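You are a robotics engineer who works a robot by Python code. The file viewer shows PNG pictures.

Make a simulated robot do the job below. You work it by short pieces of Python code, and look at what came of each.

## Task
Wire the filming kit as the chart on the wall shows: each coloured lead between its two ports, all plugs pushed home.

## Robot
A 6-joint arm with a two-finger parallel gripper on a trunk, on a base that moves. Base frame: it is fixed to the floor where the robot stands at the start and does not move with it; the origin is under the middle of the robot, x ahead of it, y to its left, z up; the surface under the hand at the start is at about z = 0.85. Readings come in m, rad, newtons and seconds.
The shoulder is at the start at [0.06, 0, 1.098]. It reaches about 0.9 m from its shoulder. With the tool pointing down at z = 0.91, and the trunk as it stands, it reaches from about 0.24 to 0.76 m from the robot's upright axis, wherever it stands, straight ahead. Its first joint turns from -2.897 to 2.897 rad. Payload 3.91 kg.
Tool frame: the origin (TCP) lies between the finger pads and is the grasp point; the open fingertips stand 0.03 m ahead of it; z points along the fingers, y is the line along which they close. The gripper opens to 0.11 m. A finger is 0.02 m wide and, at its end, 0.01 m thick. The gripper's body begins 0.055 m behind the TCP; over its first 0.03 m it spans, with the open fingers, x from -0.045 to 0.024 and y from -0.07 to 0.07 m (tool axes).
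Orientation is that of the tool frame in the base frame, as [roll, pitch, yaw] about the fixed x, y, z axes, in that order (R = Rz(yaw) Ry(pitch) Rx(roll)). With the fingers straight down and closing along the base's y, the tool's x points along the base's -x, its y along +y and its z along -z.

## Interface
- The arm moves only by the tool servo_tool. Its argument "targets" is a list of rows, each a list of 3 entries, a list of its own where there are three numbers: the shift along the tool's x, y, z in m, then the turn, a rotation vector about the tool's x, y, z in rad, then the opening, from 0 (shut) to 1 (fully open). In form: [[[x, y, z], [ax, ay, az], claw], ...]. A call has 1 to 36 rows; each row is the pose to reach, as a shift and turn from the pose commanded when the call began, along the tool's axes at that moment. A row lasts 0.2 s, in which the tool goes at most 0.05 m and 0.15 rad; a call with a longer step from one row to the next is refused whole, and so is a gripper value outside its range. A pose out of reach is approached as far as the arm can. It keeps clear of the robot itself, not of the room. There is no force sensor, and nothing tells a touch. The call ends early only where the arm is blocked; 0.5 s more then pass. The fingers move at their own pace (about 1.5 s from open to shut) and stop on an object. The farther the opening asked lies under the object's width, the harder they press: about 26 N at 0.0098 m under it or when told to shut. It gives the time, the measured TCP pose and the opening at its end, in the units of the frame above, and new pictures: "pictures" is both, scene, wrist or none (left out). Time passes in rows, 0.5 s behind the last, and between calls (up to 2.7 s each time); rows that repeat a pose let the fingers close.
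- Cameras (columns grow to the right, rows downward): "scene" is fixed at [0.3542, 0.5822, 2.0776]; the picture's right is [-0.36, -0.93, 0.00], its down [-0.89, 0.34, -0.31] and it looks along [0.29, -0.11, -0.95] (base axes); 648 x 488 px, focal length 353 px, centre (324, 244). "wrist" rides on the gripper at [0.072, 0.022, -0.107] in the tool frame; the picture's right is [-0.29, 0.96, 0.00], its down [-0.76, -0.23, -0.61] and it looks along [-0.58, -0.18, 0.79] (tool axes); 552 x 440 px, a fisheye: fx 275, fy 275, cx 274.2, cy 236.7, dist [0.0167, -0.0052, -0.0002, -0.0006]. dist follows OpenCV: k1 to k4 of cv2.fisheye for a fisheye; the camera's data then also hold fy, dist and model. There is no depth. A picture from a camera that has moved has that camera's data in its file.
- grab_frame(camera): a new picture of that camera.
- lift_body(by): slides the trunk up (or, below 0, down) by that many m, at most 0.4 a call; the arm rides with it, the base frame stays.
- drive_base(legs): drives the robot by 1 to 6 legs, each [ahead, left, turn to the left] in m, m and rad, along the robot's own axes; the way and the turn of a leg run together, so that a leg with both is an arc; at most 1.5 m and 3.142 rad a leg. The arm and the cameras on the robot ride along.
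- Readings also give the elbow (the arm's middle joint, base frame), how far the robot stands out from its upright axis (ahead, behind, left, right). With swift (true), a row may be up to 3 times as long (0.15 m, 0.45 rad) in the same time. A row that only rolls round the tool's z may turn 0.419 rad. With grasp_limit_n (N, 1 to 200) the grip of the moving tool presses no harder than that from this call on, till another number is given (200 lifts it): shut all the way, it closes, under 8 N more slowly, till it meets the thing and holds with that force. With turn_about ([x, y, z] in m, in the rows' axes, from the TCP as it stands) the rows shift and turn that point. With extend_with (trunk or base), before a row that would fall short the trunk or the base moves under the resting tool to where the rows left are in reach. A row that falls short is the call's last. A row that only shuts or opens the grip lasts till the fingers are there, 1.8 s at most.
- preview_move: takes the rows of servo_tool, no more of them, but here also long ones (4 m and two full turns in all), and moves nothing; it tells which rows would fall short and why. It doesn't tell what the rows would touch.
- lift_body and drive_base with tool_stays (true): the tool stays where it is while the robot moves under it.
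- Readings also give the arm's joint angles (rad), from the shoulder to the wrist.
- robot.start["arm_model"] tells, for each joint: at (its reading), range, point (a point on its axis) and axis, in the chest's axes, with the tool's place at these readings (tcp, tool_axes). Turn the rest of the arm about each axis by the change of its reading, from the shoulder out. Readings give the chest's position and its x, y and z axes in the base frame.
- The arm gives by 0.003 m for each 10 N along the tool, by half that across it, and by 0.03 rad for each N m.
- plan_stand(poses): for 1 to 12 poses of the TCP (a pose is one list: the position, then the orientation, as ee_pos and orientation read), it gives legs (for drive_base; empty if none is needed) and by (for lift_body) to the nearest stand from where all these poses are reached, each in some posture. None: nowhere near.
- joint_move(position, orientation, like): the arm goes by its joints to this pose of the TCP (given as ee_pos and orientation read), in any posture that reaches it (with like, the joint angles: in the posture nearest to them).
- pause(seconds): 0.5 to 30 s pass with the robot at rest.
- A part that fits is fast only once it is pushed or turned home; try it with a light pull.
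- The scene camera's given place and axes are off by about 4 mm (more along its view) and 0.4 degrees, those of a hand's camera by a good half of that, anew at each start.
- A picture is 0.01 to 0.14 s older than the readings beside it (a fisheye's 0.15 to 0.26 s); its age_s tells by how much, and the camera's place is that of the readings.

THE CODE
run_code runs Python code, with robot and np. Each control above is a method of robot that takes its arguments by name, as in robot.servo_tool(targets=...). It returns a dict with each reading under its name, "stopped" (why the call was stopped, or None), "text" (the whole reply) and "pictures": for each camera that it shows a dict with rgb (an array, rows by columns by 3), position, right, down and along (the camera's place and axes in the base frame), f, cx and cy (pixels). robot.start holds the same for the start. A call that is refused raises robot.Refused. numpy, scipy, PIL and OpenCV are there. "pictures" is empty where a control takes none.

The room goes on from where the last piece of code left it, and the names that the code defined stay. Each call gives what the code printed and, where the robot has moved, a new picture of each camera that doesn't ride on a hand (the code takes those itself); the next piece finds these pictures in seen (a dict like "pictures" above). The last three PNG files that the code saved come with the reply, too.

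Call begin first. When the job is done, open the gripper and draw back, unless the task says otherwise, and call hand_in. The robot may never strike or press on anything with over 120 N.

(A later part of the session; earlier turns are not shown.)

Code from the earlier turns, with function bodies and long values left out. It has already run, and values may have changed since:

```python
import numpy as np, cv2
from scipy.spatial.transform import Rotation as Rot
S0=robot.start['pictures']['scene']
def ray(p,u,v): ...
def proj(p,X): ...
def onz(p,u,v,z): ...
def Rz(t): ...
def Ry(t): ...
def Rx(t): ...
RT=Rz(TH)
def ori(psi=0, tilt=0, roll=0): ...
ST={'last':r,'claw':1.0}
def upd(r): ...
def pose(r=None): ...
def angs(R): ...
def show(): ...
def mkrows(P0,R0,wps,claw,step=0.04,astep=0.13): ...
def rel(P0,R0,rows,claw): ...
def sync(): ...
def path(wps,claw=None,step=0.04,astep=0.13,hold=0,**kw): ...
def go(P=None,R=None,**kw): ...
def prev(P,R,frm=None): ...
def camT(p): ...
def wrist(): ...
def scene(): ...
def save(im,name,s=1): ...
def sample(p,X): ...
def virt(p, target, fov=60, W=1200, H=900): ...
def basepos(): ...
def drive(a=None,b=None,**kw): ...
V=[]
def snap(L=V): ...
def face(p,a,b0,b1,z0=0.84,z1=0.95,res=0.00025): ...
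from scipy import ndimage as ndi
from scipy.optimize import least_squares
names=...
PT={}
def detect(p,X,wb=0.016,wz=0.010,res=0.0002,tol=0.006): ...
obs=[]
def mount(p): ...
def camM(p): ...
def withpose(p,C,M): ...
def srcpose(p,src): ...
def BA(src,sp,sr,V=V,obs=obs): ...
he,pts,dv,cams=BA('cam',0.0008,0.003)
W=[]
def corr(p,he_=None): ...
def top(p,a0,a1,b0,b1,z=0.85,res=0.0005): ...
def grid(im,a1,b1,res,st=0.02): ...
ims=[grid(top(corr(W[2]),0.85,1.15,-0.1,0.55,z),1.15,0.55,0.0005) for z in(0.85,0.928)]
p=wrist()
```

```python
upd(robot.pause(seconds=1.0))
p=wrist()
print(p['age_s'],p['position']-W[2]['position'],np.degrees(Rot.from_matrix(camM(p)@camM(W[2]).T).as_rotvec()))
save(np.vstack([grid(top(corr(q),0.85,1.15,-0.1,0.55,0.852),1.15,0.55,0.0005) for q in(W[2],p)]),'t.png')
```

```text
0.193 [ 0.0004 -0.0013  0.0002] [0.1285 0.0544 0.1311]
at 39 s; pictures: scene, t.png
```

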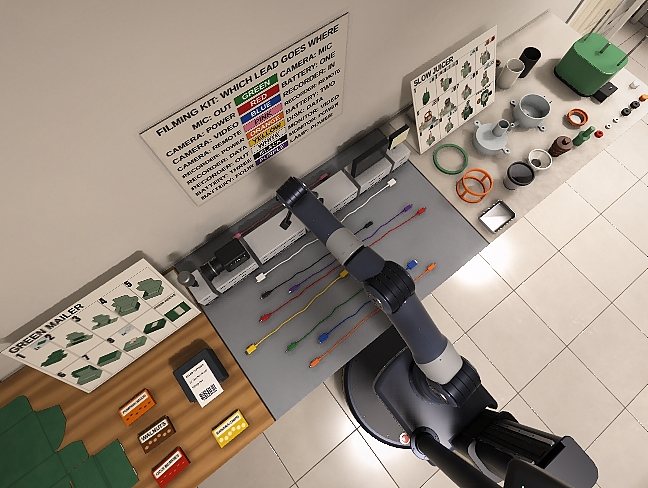

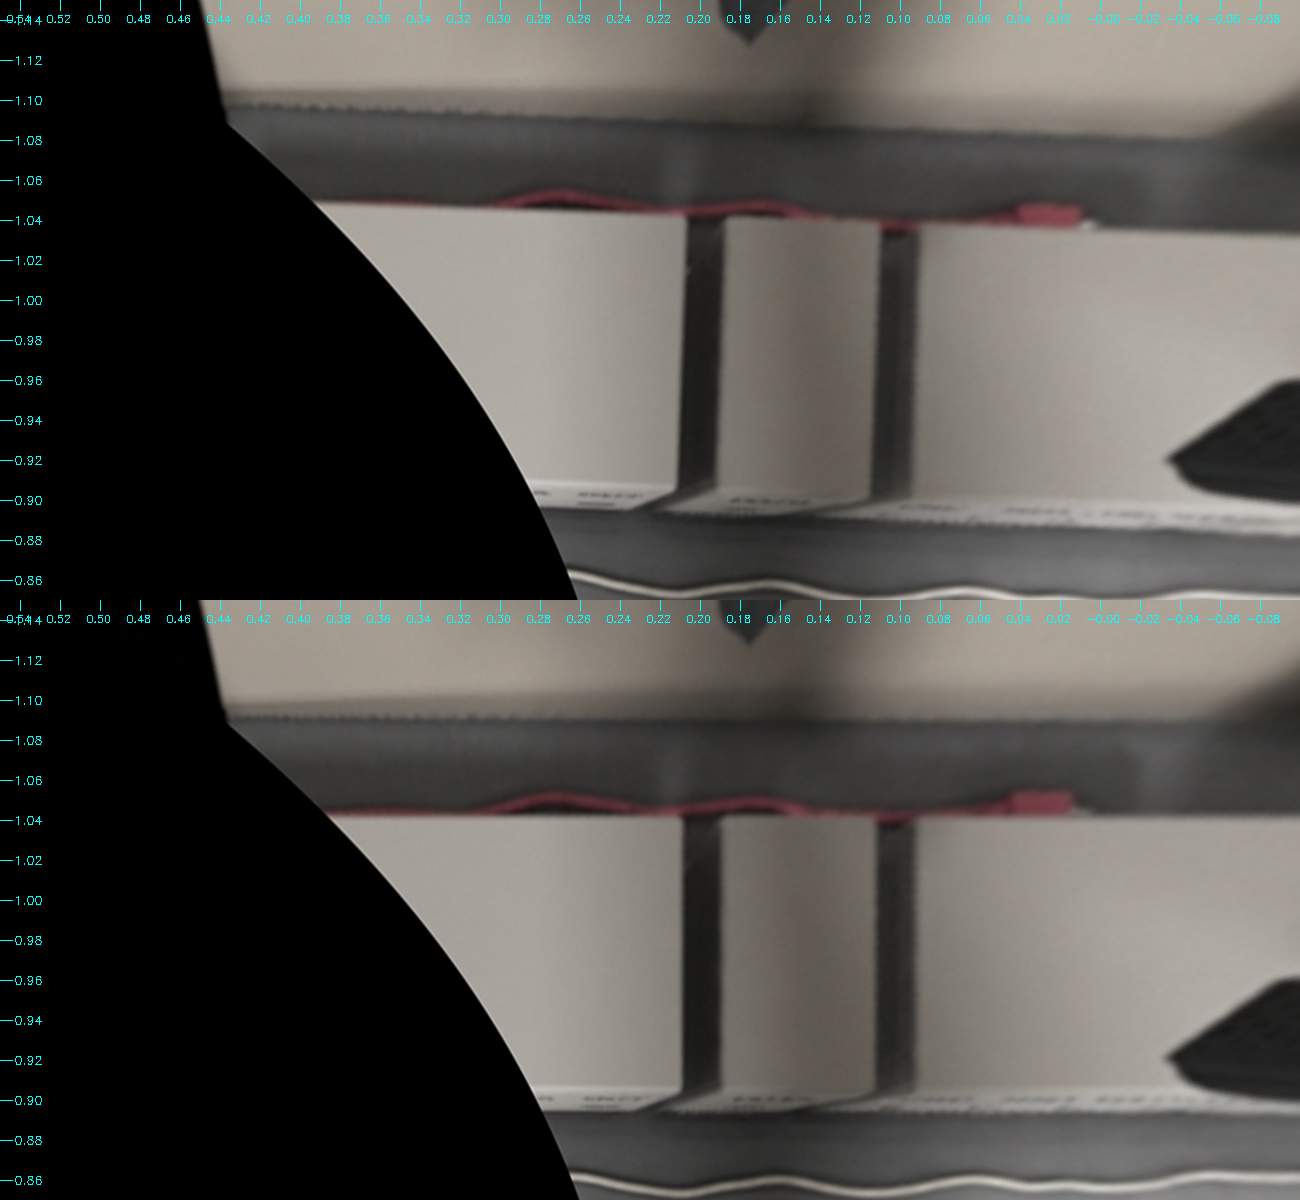

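```python
def snap(L=None,wait=0.8):
    if wait: upd(robot.pause(seconds=wait))
    p=wrist();p['cmd']=ST['cmd'];p['rd']={k:v for k,v in ST['last'].items() if k not in('pictures','text')}
    if L is not None: L.append(p)
    return p
for j,k in enumerate(names): PT[k]=pts[j].copy()
go([0.8,0.3,1.06],ori(0,25))
V2=[]
for (a,b,z,ps,t,ro) in [(0.82,0.57,0.94,10,30,0),(0.82,0.6,0.94,-10,30,0),(0.83,0.52,0.93,0,30,0),(0.82,0.47,0.95,25,35,0),(0.83,0.43,0.93,0,20,15),(0.82,0.35,0.96,25,15,0),(0.83,0.31,0.92,0,30,0),(0.78,0.25,0.93,-20,40,-15),(0.845,0.22,0.92,0,30,0),(0.84,0.16,0.94,0,10,0),(0.82,0.1,0.92,20,40,0),(0.84,0.07,0.92,0,30,-15),(0.80,0.05,0.97,-25,15,0),(0.82,-0.05,0.93,-25,35,10),(0.83,-0.10,0.94,0,20,0),(0.82,-0.16,0.93,0,30,0),(0.82,-0.18,0.94,-15,30,0)]:
    tx=prev([a,b,z],ori(ps,t,ro))
    if 'every row' not in tx: print(tx);continue
    go([a,b,z],ori(ps,t,ro));p=snap(V2)
    print(p['tool'][0]-p['cmd'][0],np.degrees(Rot.from_matrix(p['tool'][1]@p['cmd'][1].T).as_rotvec()))
obs2=[]
for i,p in enumerate(V2):
    for j,k in enumerate(names):
        d=PT[k]-p['position']
        if abs(d[1])>1.2*d[0]: continue
        o=detect(corr(p),PT[k])
        if o: obs2.append((i,j,o))
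print(len(obs2),np.bincount([o[1] for o in obs2]),np.bincount([o[0] for o in obs2]))
for src in('cam','cmd','tool'):
    BA(src,1e-5,1e-5,V2,obs2); out=BA(src,0.0005,0.001,V2,obs2)
```

```text
[-0.0023 -0.0002 -0.0029] [ 0.072   0.0474 -0.1229]
[-0.0003 -0.0007 -0.0002] [-0.1697  0.0647 -0.0384]
[-0.0027 -0.0033  0.0002] [-0.0294  0.0343 -0.0976]
[-0.0014 -0.0031 -0.0006] [ 0.1324  0.1156 -0.3828]
[ 0.0001 -0.0005 -0.001 ] [-0.1784 -0.0582 -0.2598]
[-0.0013 -0.0008 -0.0003] [ 0.1089 -0.0254 -0.2479]
[-0.001  -0.0017  0.001 ] [-0.228   0.0916 -0.1547]
[-0.0028 -0.0009 -0.0002] [-0.1471 -0.0453 -0.0647]
[-0.0009 -0.0026  0.0017] [-0.3271 -0.0229 -0.2123]
[-0.0008 -0.0041  0.0011] [ 0.259  -0.0845 -0.1493]
[-0.0025 -0.0004  0.0011] [-0.0144  0.2465 -0.3124]
[-0.0024 -0.0004 -0.0011] [ 0.2462  0.2121 -0.0634]
[-0.0019  0.0014  0.0002] [ 0.0139  0.1073 -0.081 ]
[-0.0023 -0.0022 -0.0016] [-0.0697 -0.0736 -0.029 ]
[-0.0035 -0.0019  0.0006] [-0.032   0.1757  0.0224]
[-0.0031 -0.0011  0.0024] [ 0.0303  0.3207 -0.2929]
[-0.0024 -0.0017  0.0011] [ 0.0704 -0.0426  0.1254]
91 [3 5 4 4 5 5 7 6 4 5 6 6 6 8 5 6 4 2] [5 4 6 9 4 7 7 6 6 5 7 4 5 5 5 4 2]
cam 1e-05 1e-05 px rms 0.708 he [-0.001  -0.0002 -0.0035 -0.0079 -0.      0.0077] plane [0.8914 0.001  0.8912] dv rms [0. 0. 0. 0. 0. 0.]
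cam 0.0005 0.001 px rms 0.033 he [-0.0006  0.0011 -0.0034 -0.0031 -0.0011  0.0058] plane [0.8914 0.0012 0.8916] dv rms [0.0005 0.0007 0.0005 0.0005 0.0002 0.0004]
cmd 1e-05 1e-05 px rms 1.087 he [-0.0003  0.0034 -0.0029 -0.0039  0.0007  0.0075] plane [ 0.8958 -0.0009  0.8932] dv rms [0. 0. 0. 0. 0. 0.]
cmd 0.0005 0.001 px rms 0.052 he [ 0.0005  0.0019 -0.0033 -0.0069 -0.0006  0.0064] plane [ 0.895  -0.001   0.8925] dv rms [0.0004 0.001  0.0008 0.0014 0.0002 0.0006]
tool 1e-05 1e-05 px rms 0.602 he [-0.0006  0.001  -0.0016 -0.0028  0.0006  0.0053] plane [0.8937 0.0019 0.8902] dv rms [0. 0. 0. 0. 0. 0.]
tool 0.0005 0.001 px rms 0.039 he [-0.      0.0021 -0.0017 -0.0022 -0.0007  0.0061] plane [0.894  0.0016 0.8911] dv rms [0.0005 0.0004 0.0007 0.0008 0.0002 0.0004]
at 77 s; pictures: scene
```

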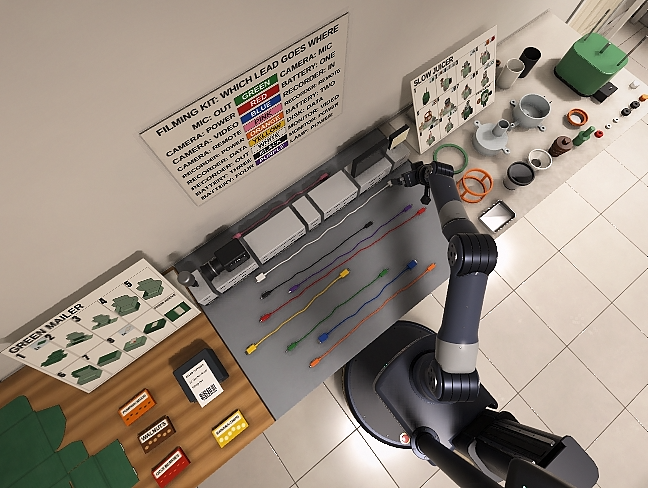

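```python
nom=np.array([0.072,0.022,-0.107])
D=np.array([p['position']-(p['tool'][0]+p['tool'][1]@nom) for p in V2+W])
print('world',D.mean(0),D.std(0));print(D*1000)
he,pts,dv,cams=BA('cam',0.0006,0.0005,V2,obs2)
print(np.diff(pts[:,1]))
mx=np.max([p['rgb'].astype(float).mean(-1) for p in V2+V+W],0)
GM=ndi.binary_fill_holes(ndi.binary_opening(mx<85,iterations=1))
GM[330:,60:500]=True
GMd=ndi.binary_dilation(GM,iterations=4)
save(np.hstack([mx.astype(np.uint8),(GMd*255).astype(np.uint8)]),'m.png')
FA=lambda b: np.interp(b,[-1,1],[pts[0,0]+(pts[-1,0]-pts[0,0])/(pts[-1,1]-pts[0,1])*(x-pts[0,1]) for x in(-1,1)])
RES=0.00025;MB0,MZ0=0.68,0.94
Bm,Zm=np.meshgrid(np.arange(MB0,-0.26,-RES),np.arange(MZ0,0.845,-RES))
Gm=np.stack([FA(Bm),Bm,Zm],-1)
acc=np.zeros(Bm.shape);ws=np.zeros(Bm.shape)
for c in cams:
    uv=proj(c,Gm).astype(np.float32)
    g=cv2.remap(c['rgb'].astype(np.float32).mean(-1),uv[...,0],uv[...,1],cv2.INTER_CUBIC)
    ok=cv2.remap((~GMd).astype(np.float32),uv[...,0],uv[...,1],cv2.INTER_LINEAR)>0.99
    ok&=np.hypot(uv[...,0]-274,uv[...,1]-237)<290
    d=Gm-c['position'];r_=np.linalg.norm(d,axis=-1)
    w=np.clip(ndi.distance_transform_edt(ok)/40,0,1)**2*(d[...,0]/r_/r_*0.15)**8
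    acc+=w*g;ws+=w
MOS=(acc/np.maximum(ws,1e-12)).astype(np.float32)
n=MOS.shape[1]//2
save(np.clip(np.vstack([MOS[:,:n],MOS[:,n:2*n]])*1.3,0,255).astype(np.uint8),'mos.png')
```

```text
world [-0.001  -0.0004 -0.0001] [0.0009 0.0007 0.0009]
[[ 0.4539 -0.4781  1.3357]
 [-1.5846 -1.8507 -0.665 ]
 [ 0.4625  0.2207 -2.0228]
 [-1.0597  0.0761  1.2799]
 [-1.7622  0.1234  1.0833]
 [-1.648   0.3852 -0.736 ]
 [-3.2083  0.4662  0.1387]
 [-1.1964 -0.4832  0.0904]
 [-1.6718 -0.4955 -0.3906]
 [-1.1572 -0.9125 -0.2387]
 [-0.7371 -1.22   -0.4246]
 [-1.0127 -0.77    0.3775]
 [-0.6401 -0.2408 -0.7813]
 [-1.3716 -1.4508  1.3418]
 [-0.4293 -0.9399 -0.8286]
 [-0.8758 -0.238  -1.7238]
 [-1.697  -0.1768 -1.0484]
 [-0.8262  0.4109  0.4051]
 [ 0.7681  0.5484  0.2088]
 [-1.7086 -0.1339 -0.3746]]
cam 0.0006 0.0005 px rms 0.045 he [-0.0006  0.001  -0.0034 -0.0033 -0.0012  0.0059] plane [0.8913 0.0013 0.8915] dv rms [0.0005 0.0007 0.0005 0.0003 0.     0.0002]
[-0.0619 -0.038  -0.038  -0.038  -0.055  -0.038  -0.038  -0.038  -0.038  -0.062  -0.062  -0.038  -0.0379 -0.0379 -0.0899 -0.038  -0.1089]
at 77 s; pictures: m.png, mos.png
```

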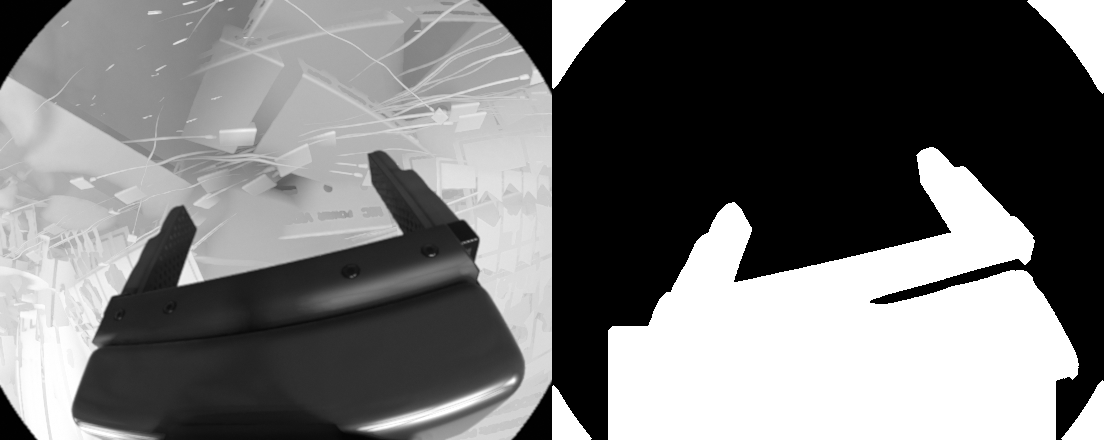

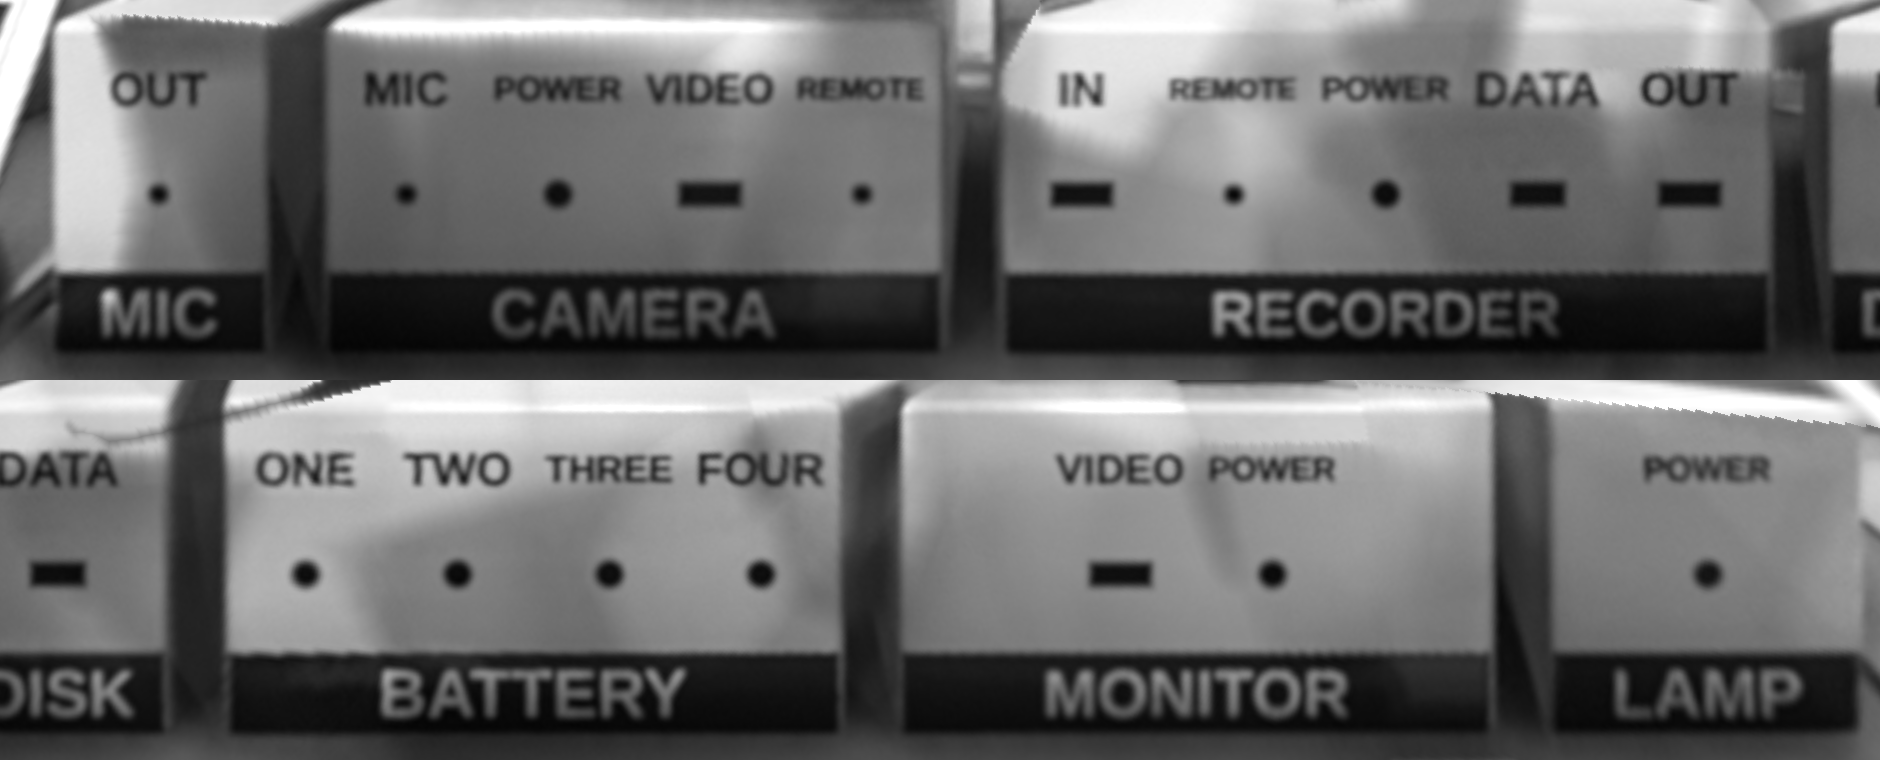

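```python
PORT={k:pts[j].copy() for j,k in enumerate(names)}
def dog(g):
    g=np.log(np.maximum(g,0)+25);return cv2.GaussianBlur(g,(0,0),2.0)-cv2.GaussianBlur(g,(0,0),8)
MD=dog(MOS)
FE=[]
for k,X in PORT.items():
    FE.append((k,X[1],X[2],0.011 if k in('CAM.VIDEO','REC.IN','REC.DATA','REC.OUT','DISK.DATA','MON.VIDEO') else 0.007,0.006))
    if k=='REC.IN': FE.append((k+'l',X[1],0.9175,0.009,0.006))
    else:
        for s in(-1,1): FE.append((k+'l',X[1]+s*0.008,0.9175,0.009,0.006))
for x0,x1 in[(100,220),(490,777),(1210,1560),(1835,2015),(2260,2567),(2923,3230),(3493,3684)]:
    n_=max(1,round((x1-x0)/70))
    for i in range(n_):
        FE.append(('name',MB0-RES*(x0+(i+.5)*(x1-x0)/n_),0.8625,0.009,0.008))
def feats(p,sr=0.004,thr=0.9):
    b0=p['position'][1]
    c0=max(0,int((MB0-(b0+0.22))/RES));c1=min(MOS.shape[1],int((MB0-(b0-0.24))/RES))
    pad=40
    B,Z=np.meshgrid(MB0-RES*np.arange(c0-pad,c1+pad),MZ0-RES*np.arange(-pad,MOS.shape[0]+pad))
    uv=proj(p,np.stack([FA(B),B,Z],-1)).astype(np.float32)
    g=dog(cv2.remap(p['rgb'].astype(np.float32).mean(-1),uv[...,0],uv[...,1],cv2.INTER_CUBIC))
    out=[];s=int(sr/RES)
    for k,b,z,wb,wz in FE:
        x=int(round((MB0-b)/RES));y=int(round((MZ0-z)/RES));hx=int(wb/RES);hy=int(wz/RES)
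        if x-hx<c0 or x+hx>=c1: continue
        X=np.array([FA(MB0-x*RES),MB0-x*RES,MZ0-y*RES]);d=X-p['position']
        if abs(d[1])>1.2*d[0] : continue
        T=MD[y-hy:y+hy+1,x-hx:x+hx+1];xx=x-c0+pad;yy=y+pad
        I=g[yy-hy-s:yy+hy+s+1,xx-hx-s:xx+hx+s+1]
        m=cv2.matchTemplate(I,T,cv2.TM_CCOEFF_NORMED)
        j,i=np.unravel_index(m.argmax(),m.shape)
        if m[j,i]<thr or not(0<j<2*s and 0<i<2*s): continue
        N=m[j-1:j+2,i-1:i+2].astype(float)
        gr=np.array([N[1,2]-N[1,0],N[2,1]-N[0,1]])/2
        hxy=(N[2,2]+N[0,0]-N[0,2]-N[2,0])/4
        Hs=np.array([[N[1,2]+N[1,0]-2*N[1,1],hxy],[hxy,N[2,1]+N[0,1]-2*N[1,1]]])
        o=np.clip(-np.linalg.solve(Hs,gr),-1,1)
        Y=X+np.array([0,-(i-s+o[0])*RES,-(j-s+o[1])*RES])
        out.append((k,X,proj(p,Y),m[j,i]))
    return out
def locate(p0,verbose=True,sp=0.002,sr_=0.0008):
    p=corr(p0);C,M=p['position'],camM(p);q=p;x=np.zeros(6)
    for it in range(2):
        F=feats(q,0.005 if it==0 else 0.002)
        if len(F)<3:
            print('few feats',len(F));q=dict(p);q['nf']=len(F);return q
        X=np.array([f[1] for f in F]);U=np.array([f[2] for f in F])
        mk=lambda x: withpose(p,C+x[:3],Rot.from_rotvec(x[3:]).as_matrix()@M)
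        def res(x): return np.concatenate([(proj(mk(x),X)-U).ravel()/0.15,x[:3]/sp,x[3:]/sr_])
        s=least_squares(res,x,x_scale=1e-3,loss='soft_l1',f_scale=1.5);x=s.x;q=mk(x)
    e=proj(q,X)-U;q['nf']=len(F);q['F']=F
    sd=np.sqrt(np.diag(np.linalg.inv(s.jac.T@s.jac)))
    if verbose: print('loc n',len(F),'rms %.2f'%e.std(),'d mm',(x[:3]*1e3).round(2),'mrad',(x[3:]*1e3).round(1),'sd',(sd[:3]*1e3).round(2))
    return q
for p,c in list(zip(V2,cams))[::2]:
    q=locate(p);print('    vs BA',((q['position']-c['position'])*1e3).round(2))
go([0.80,-0.14,0.97],ori(-45,30))
PW=[]
for (P,ps,t) in [([0.82,-0.13,0.92],-90,0),([0.82,-0.14,0.91],-90,30),([0.83,-0.14,0.915],0,10)]:
    print(prev(P,ori(ps,t)))
```

```text
loc n 21 rms 0.07 d mm [-0.65  0.01 -0.52] mrad [-0.1 -0.2 -0.7] sd [0.13 0.16 0.16]
    vs BA [-0.11  0.14 -0.02]
loc n 24 rms 0.08 d mm [-0.32 -0.11  0.48] mrad [-0.6 -0.2  0.4] sd [0.11 0.13 0.14]
    vs BA [-0.22 -0.02  0.08]
loc n 16 rms 0.11 d mm [-0.51 -0.93  0.03] mrad [ 0.6  0.1 -0.3] sd [0.15 0.16 0.15]
    vs BA [-0.23 -0.03  0.09]
loc n 19 rms 0.08 d mm [ 1.49 -0.83 -0.24] mrad [0.4 0.1 0.5] sd [0.11 0.14 0.15]
    vs BA [-0.1  -0.15  0.08]
loc n 26 rms 0.09 d mm [-0.31 -0.11  0.03] mrad [ 0.4  0.1 -0.6] sd [0.09 0.11 0.13]
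    vs BA [-0.22  0.04  0.12]
loc n 26 rms 0.08 d mm [-0.26  0.39  0.69] mrad [-0.7 -0.1 -0.1] sd [0.09 0.13 0.16]
    vs BA [-0.2   0.01  0.09]
loc n 18 rms 0.08 d mm [-0.29 -1.93  0.95] mrad [ 0.3 -0.2  1.1] sd [0.16 0.22 0.15]
    vs BA [-0.3  -0.27  0.15]
loc n 21 rms 0.07 d mm [-0.33  0.47 -0.18] mrad [-0.5  0.2 -0.1] sd [0.15 0.16 0.15]
    vs BA [-0.15  0.12  0.12]
loc n 15 rms 0.06 d mm [ 0.22 -0.42  0.22] mrad [ 0.8  0.2 -0. ] sd [0.12 0.18 0.15]
    vs BA [-0.07 -0.08  0.04]
every row is in reach
every row is in reach
every row is in reach
at 78 s; pictures: scene
```

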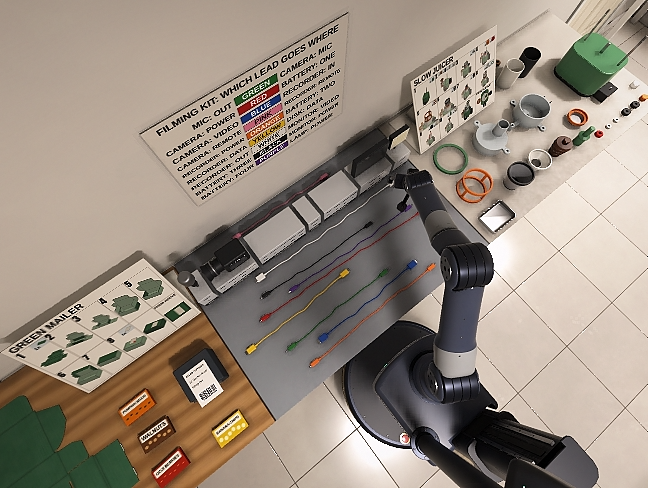

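```python
go([0.78,0.15,1.08],ori(0,55))
FG=[]
for c in (1.0,0.6,0.3,0.13,0.0):
    go(claw=c);p=snap(FG);print(ST['last']['opening'])
def toolcam(p):
    # camera in tool frame
    return withpose(p,TC,TM)
Ms=[p['tool'][1].T@camM(corr(p)) for p in V2+FG];TM=Rot.from_matrix(Ms).mean().as_matrix()
TC=np.mean([p['tool'][1].T@(corr(p)['position']-p['tool'][0]) for p in V2+FG],0)
print(TC,TM.T)
save(np.vstack([np.hstack([FG[0]['rgb'],FG[1]['rgb']])[::-1,::-1],np.hstack([FG[2]['rgb'],FG[4]['rgb']])[::-1,::-1]]),'g.png',1.7)
```

```text
0.11
0.0657
0.0327
0.0149
0.0002
[ 0.0743  0.0214 -0.1107] [[-0.2953  0.9554 -0.0027]
 [-0.7563 -0.2354 -0.6104]
 [-0.5838 -0.1782  0.7921]]
at 88 s; pictures: scene, g.png
```

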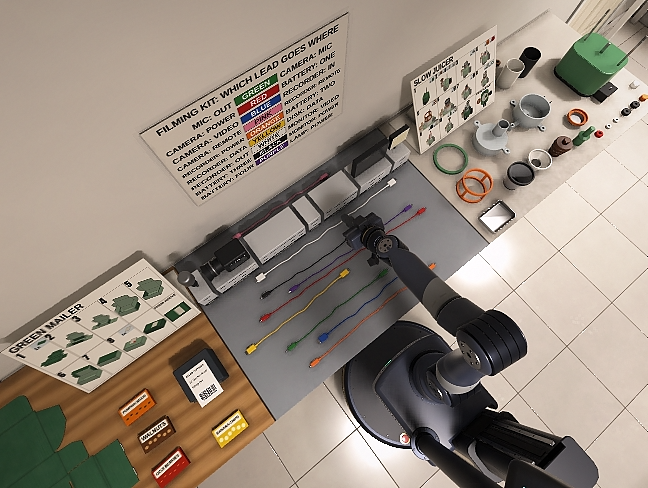

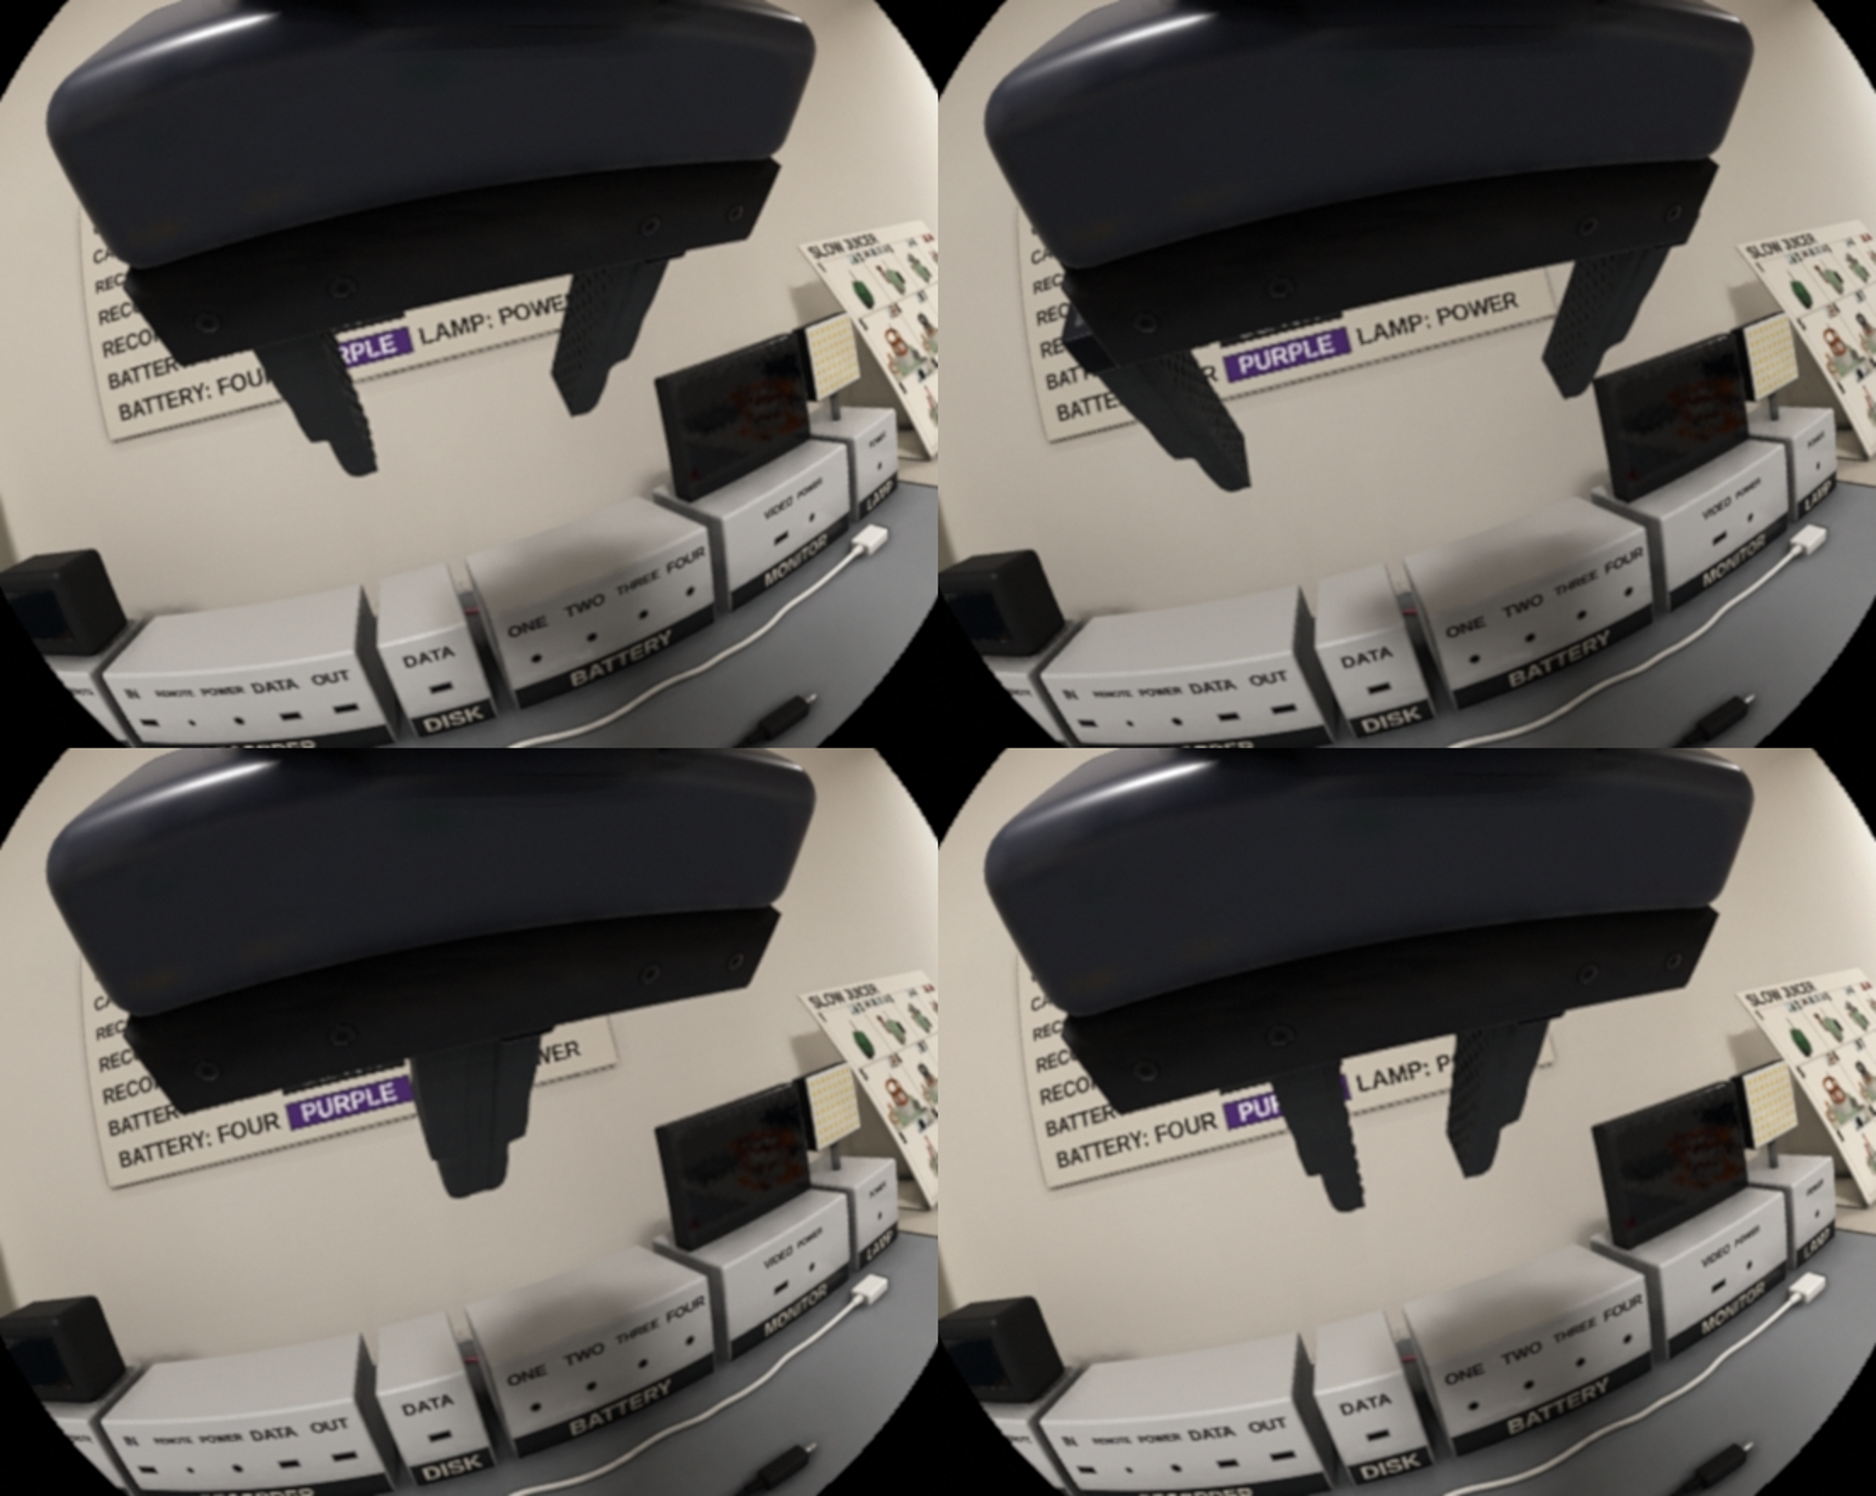

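```python
def toolplane(p,x,y0=0.08,y1=-0.08,z0=-0.07,z1=0.04,res=0.0002):
    Y,Z=np.meshgrid(np.arange(y0,y1,-res),np.arange(z0,z1,res))
    im=np.ascontiguousarray(sample(toolcam(p),np.stack([np.full_like(Y,x),Y,Z],-1)))
    im=(255*(im/255.)**0.6).astype(np.uint8)
    for y in np.arange(-0.08,0.081,0.01):
        u=int(round((y0-y)/res));cv2.line(im,(u,0),(u,im.shape[0]),(255,0,0) if abs(y)<1e-6 else (0,200,200),1)
    for z in np.arange(-0.07,0.041,0.01):
        v=int(round((z-z0)/res));cv2.line(im,(0,v),(im.shape[1],v),(255,0,0) if abs(z)<1e-6 else (0,200,200),1)
    return im
save(np.vstack([np.hstack([toolplane(FG[0],0.01),toolplane(FG[2],0.01)]),np.hstack([toolplane(FG[4],0.01),toolplane(FG[4],0.02)])]),'g.png',1.2)
```

```text
at 88 s; pictures: g.png
```

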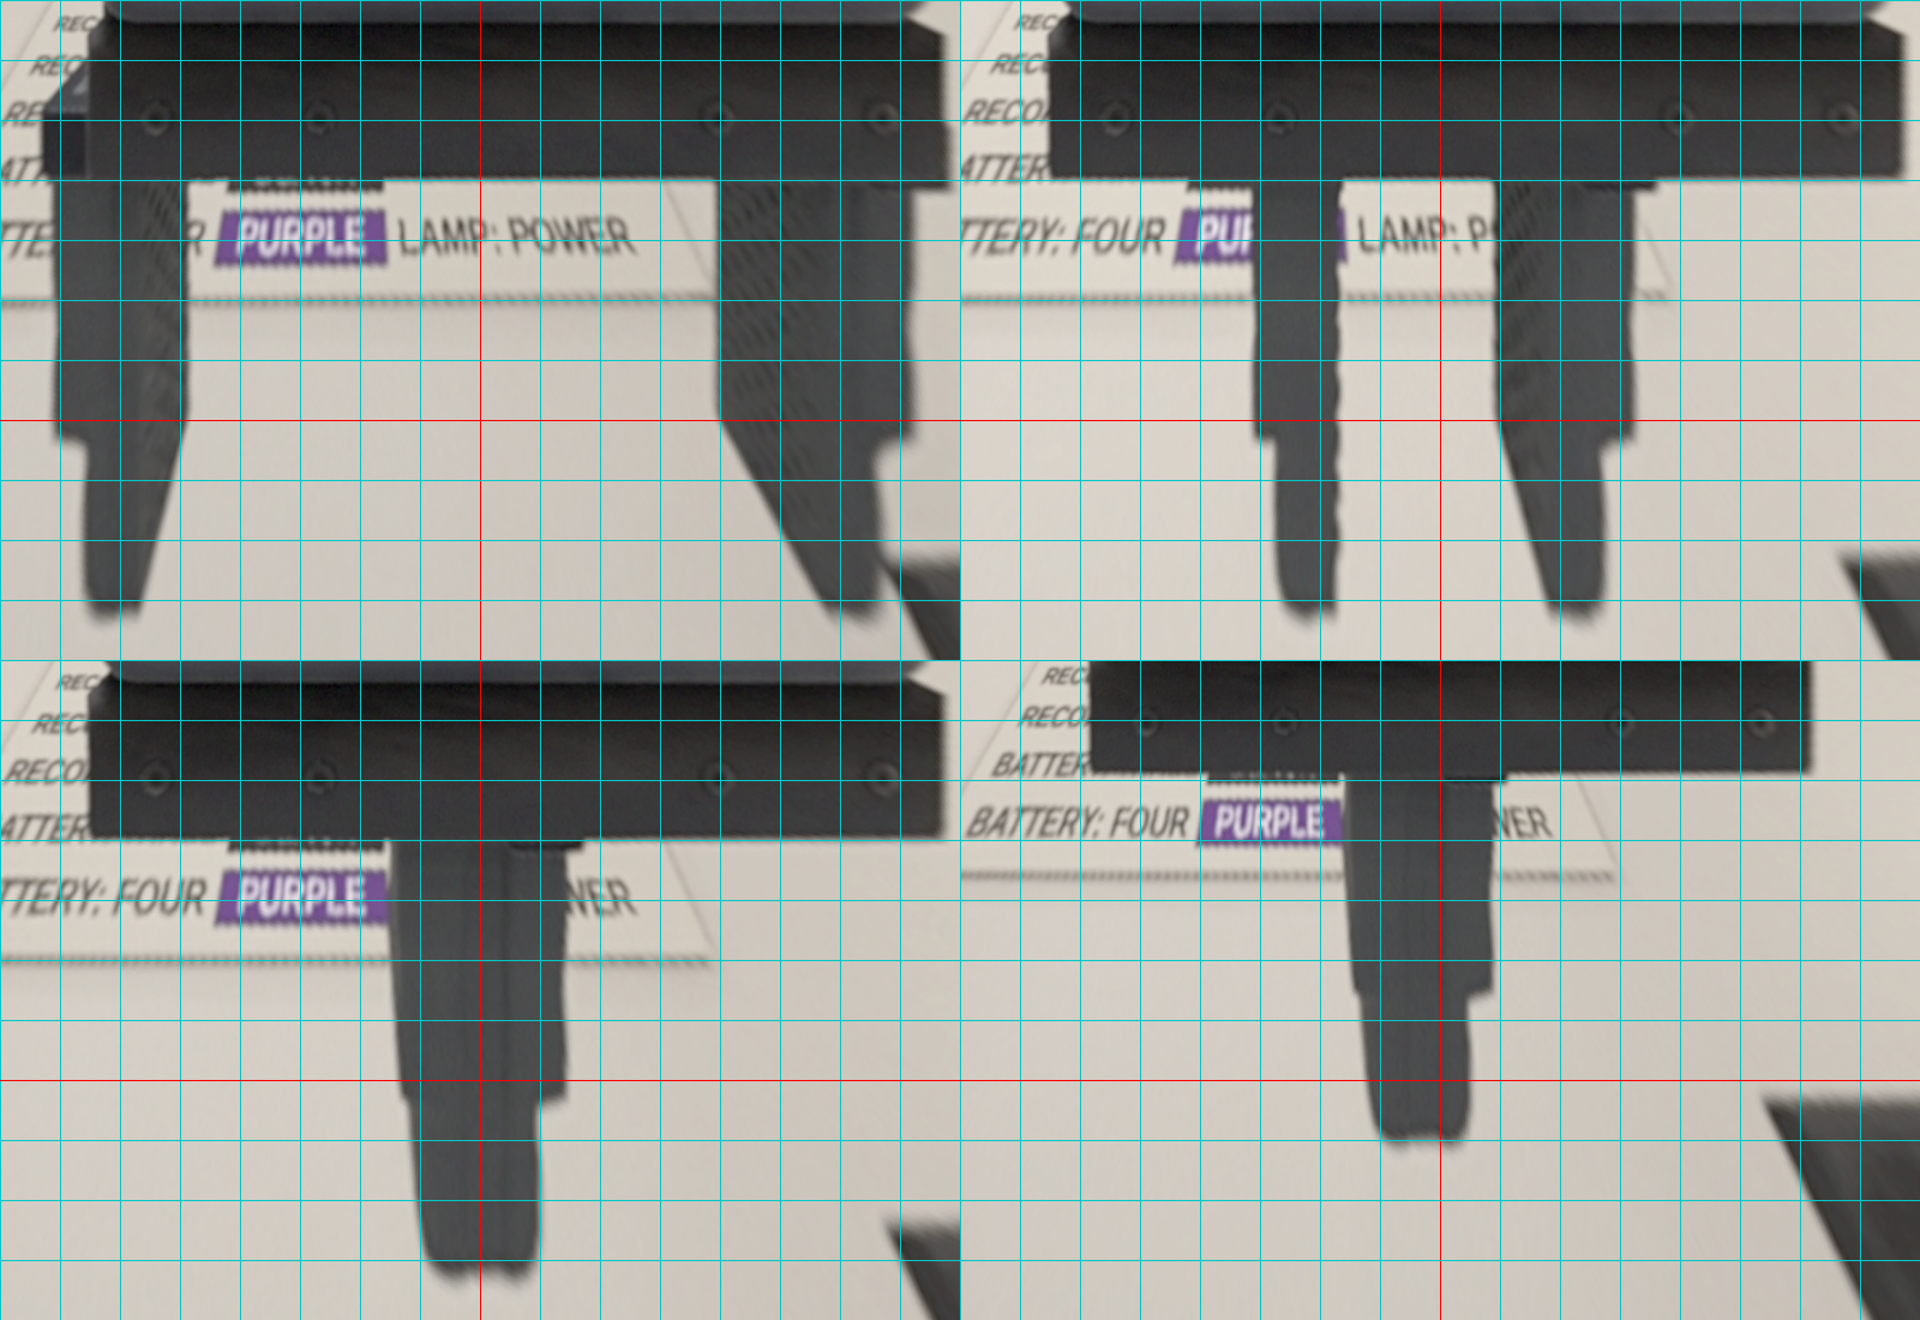

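```python
def tri(rays):
    A=np.zeros((3,3));b=np.zeros(3)
    for C,d in rays:
        M=np.eye(3)-np.outer(d,d);A+=M;b+=M@C
    X=np.linalg.solve(A,b)
    return X,[np.linalg.norm(np.cross(X-C,d)) for C,d in rays]
ST0=camT(S0);c=corr(FG[0])
print('chart BL',tri([(ST0['position'],ray(ST0,597/3-.33,615/3-.33)),(c['position'],ray(c,551-1048/1.7+551.5,439-440/1.7))]))
ZT=0.8515
PL={k:RT.T@onz(S0,u/3-.33,v/3-.33,0.857) for k,(u,v) in {'wL':(780,832),'wR':(1175,547),'kL':(797,883),'kR':(1104,674),'pL':(881,866),'pR':(1222,626),'rL':(795,953),'rR':(1263,634),'yL':(753,1047),'yR':(1034,820),'gL':(875,1040),'gR':(1150,821),'bL':(968,1013),'bR':(1236,795),'oL':(944,1087),'oR':(1293,802)}.items()}
print(PL)
def lookpose(X,psi,tilt,dist=0.15,ang=25,side=0.0):
    # tool pose so that X is seen 'ang' deg off the tool z, at dist from the camera
    R=ori(psi,tilt);d=np.array([-np.sin(np.radians(ang)),0,np.cos(np.radians(ang))])*dist+np.array([0,side,0])
    return np.array(X)-R@(TC+d),R
go([0.72,0.1,1.0],ori(0,20),claw=1.0)
PV={}
for k in('kR','yR','gR','bR'):
    PV[k]=[]
    for ps,t,ang,dist in((0,0,0,0.16),(0,35,20,0.175)):
        P,R=lookpose(PL[k],ps,t,dist,ang)
        tx=prev(P,R)
        if 'every row' not in tx: print(k,tx);continue
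        go(P,R);snap(PV[k]);show()
def patch(p,X,z=None,h=0.03,res=0.00015):
    return top(corr(p),X[0]-h,X[0]+h,X[1]-h*1.3,X[1]+h*1.3,X[2] if z is None else z,res)
save(np.vstack([np.hstack([patch(p,PL[k])[:400,:520] for p in PV[k]]) for k in PV if len(PV[k])==2]),'p.png')
```

```text
chart BL (array([1.0968, 0.4848, 1.0904]), [np.float64(0.00040765933014308143), np.float64(0.00040765933014320785)])
{'wL': array([0.8652, 0.4665, 0.857 ]), 'wR': array([ 0.8647, -0.1483,  0.857 ]), 'kL': array([0.8033, 0.485 , 0.857 ]), 'kR': array([0.7857, 0.0365, 0.857 ]), 'pL': array([0.7599, 0.3961, 0.857 ]), 'pR': array([ 0.745 , -0.1223,  0.857 ]), 'rL': array([0.7387, 0.5323, 0.857 ]), 'rR': array([ 0.7055, -0.1557,  0.857 ]), 'yL': array([0.6827, 0.6274, 0.857 ]), 'yR': array([0.694 , 0.2205, 0.857 ]), 'gL': array([0.6064, 0.5161, 0.857 ]), 'gR': array([0.6095, 0.1127, 0.857 ]), 'bL': array([0.5664, 0.4168, 0.857 ]), 'bR': array([0.5711, 0.0109, 0.857 ]), 'oL': array([0.5203, 0.4853, 0.857 ]), 'oR': array([ 0.5234, -0.037 ,  0.857 ])}
P [0.8557 0.0121 0.9067] psi,tilt,roll [ 0.15 -0.17  0.15] open 0.1101 q [0.309, 1.133, 0.0, 0.698, 0.002, 1.312, -0.312] t 91.6 stopped None
P [0.7652 0.0126 0.91  ] psi,tilt,roll [ 0.15 34.84 -0.07] open 0.1101 q [0.452, 0.74, 0.0, 1.611, 0.85, 0.34, -1.203] t 93.9 stopped None
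P [0.7676 0.1982 0.9074] psi,tilt,roll [-0.14 -0.   -0.09] open 0.1101 q [0.014, 0.826, 0.0, 1.306, -0.002, 1.011, -0.012] t 96.2 stopped None
P [0.6721 0.198  0.9083] psi,tilt,roll [-0.26 35.01 -0.26] open 0.1101 q [0.021, 0.517, 0.0, 2.073, -0.098, -0.059, 0.082] t 99.2 stopped None
P [0.6803 0.0906 0.9054] psi,tilt,roll [-0.65  0.17 -0.15] open 0.1101 q [0.26, 0.679, 0.0, 1.587, -0.003, 0.871, -0.25] t 102.5 stopped None
P [0.5881 0.092  0.9098] psi,tilt,roll [-0.4  34.89 -0.45] open 0.1101 q [0.473, 0.424, 0.0, 2.25, 1.911, 0.271, -2.318] t 106.0 stopped None
P [ 0.6419 -0.0118  0.9069] psi,tilt,roll [-0.31 -0.06 -0.03] open 0.1101 q [0.504, 0.682, 0.0, 1.576, -0.002, 0.881, -0.499] t 109.3 stopped None
P [ 0.5485 -0.01    0.9091] psi,tilt,roll [-0.4  35.01  0.03] open 0.1101 q [0.871, 0.48, 0.0, 2.147, 1.389, 0.461, -2.135] t 111.7 stopped None
at 112 s; pictures: scene, p.png
```

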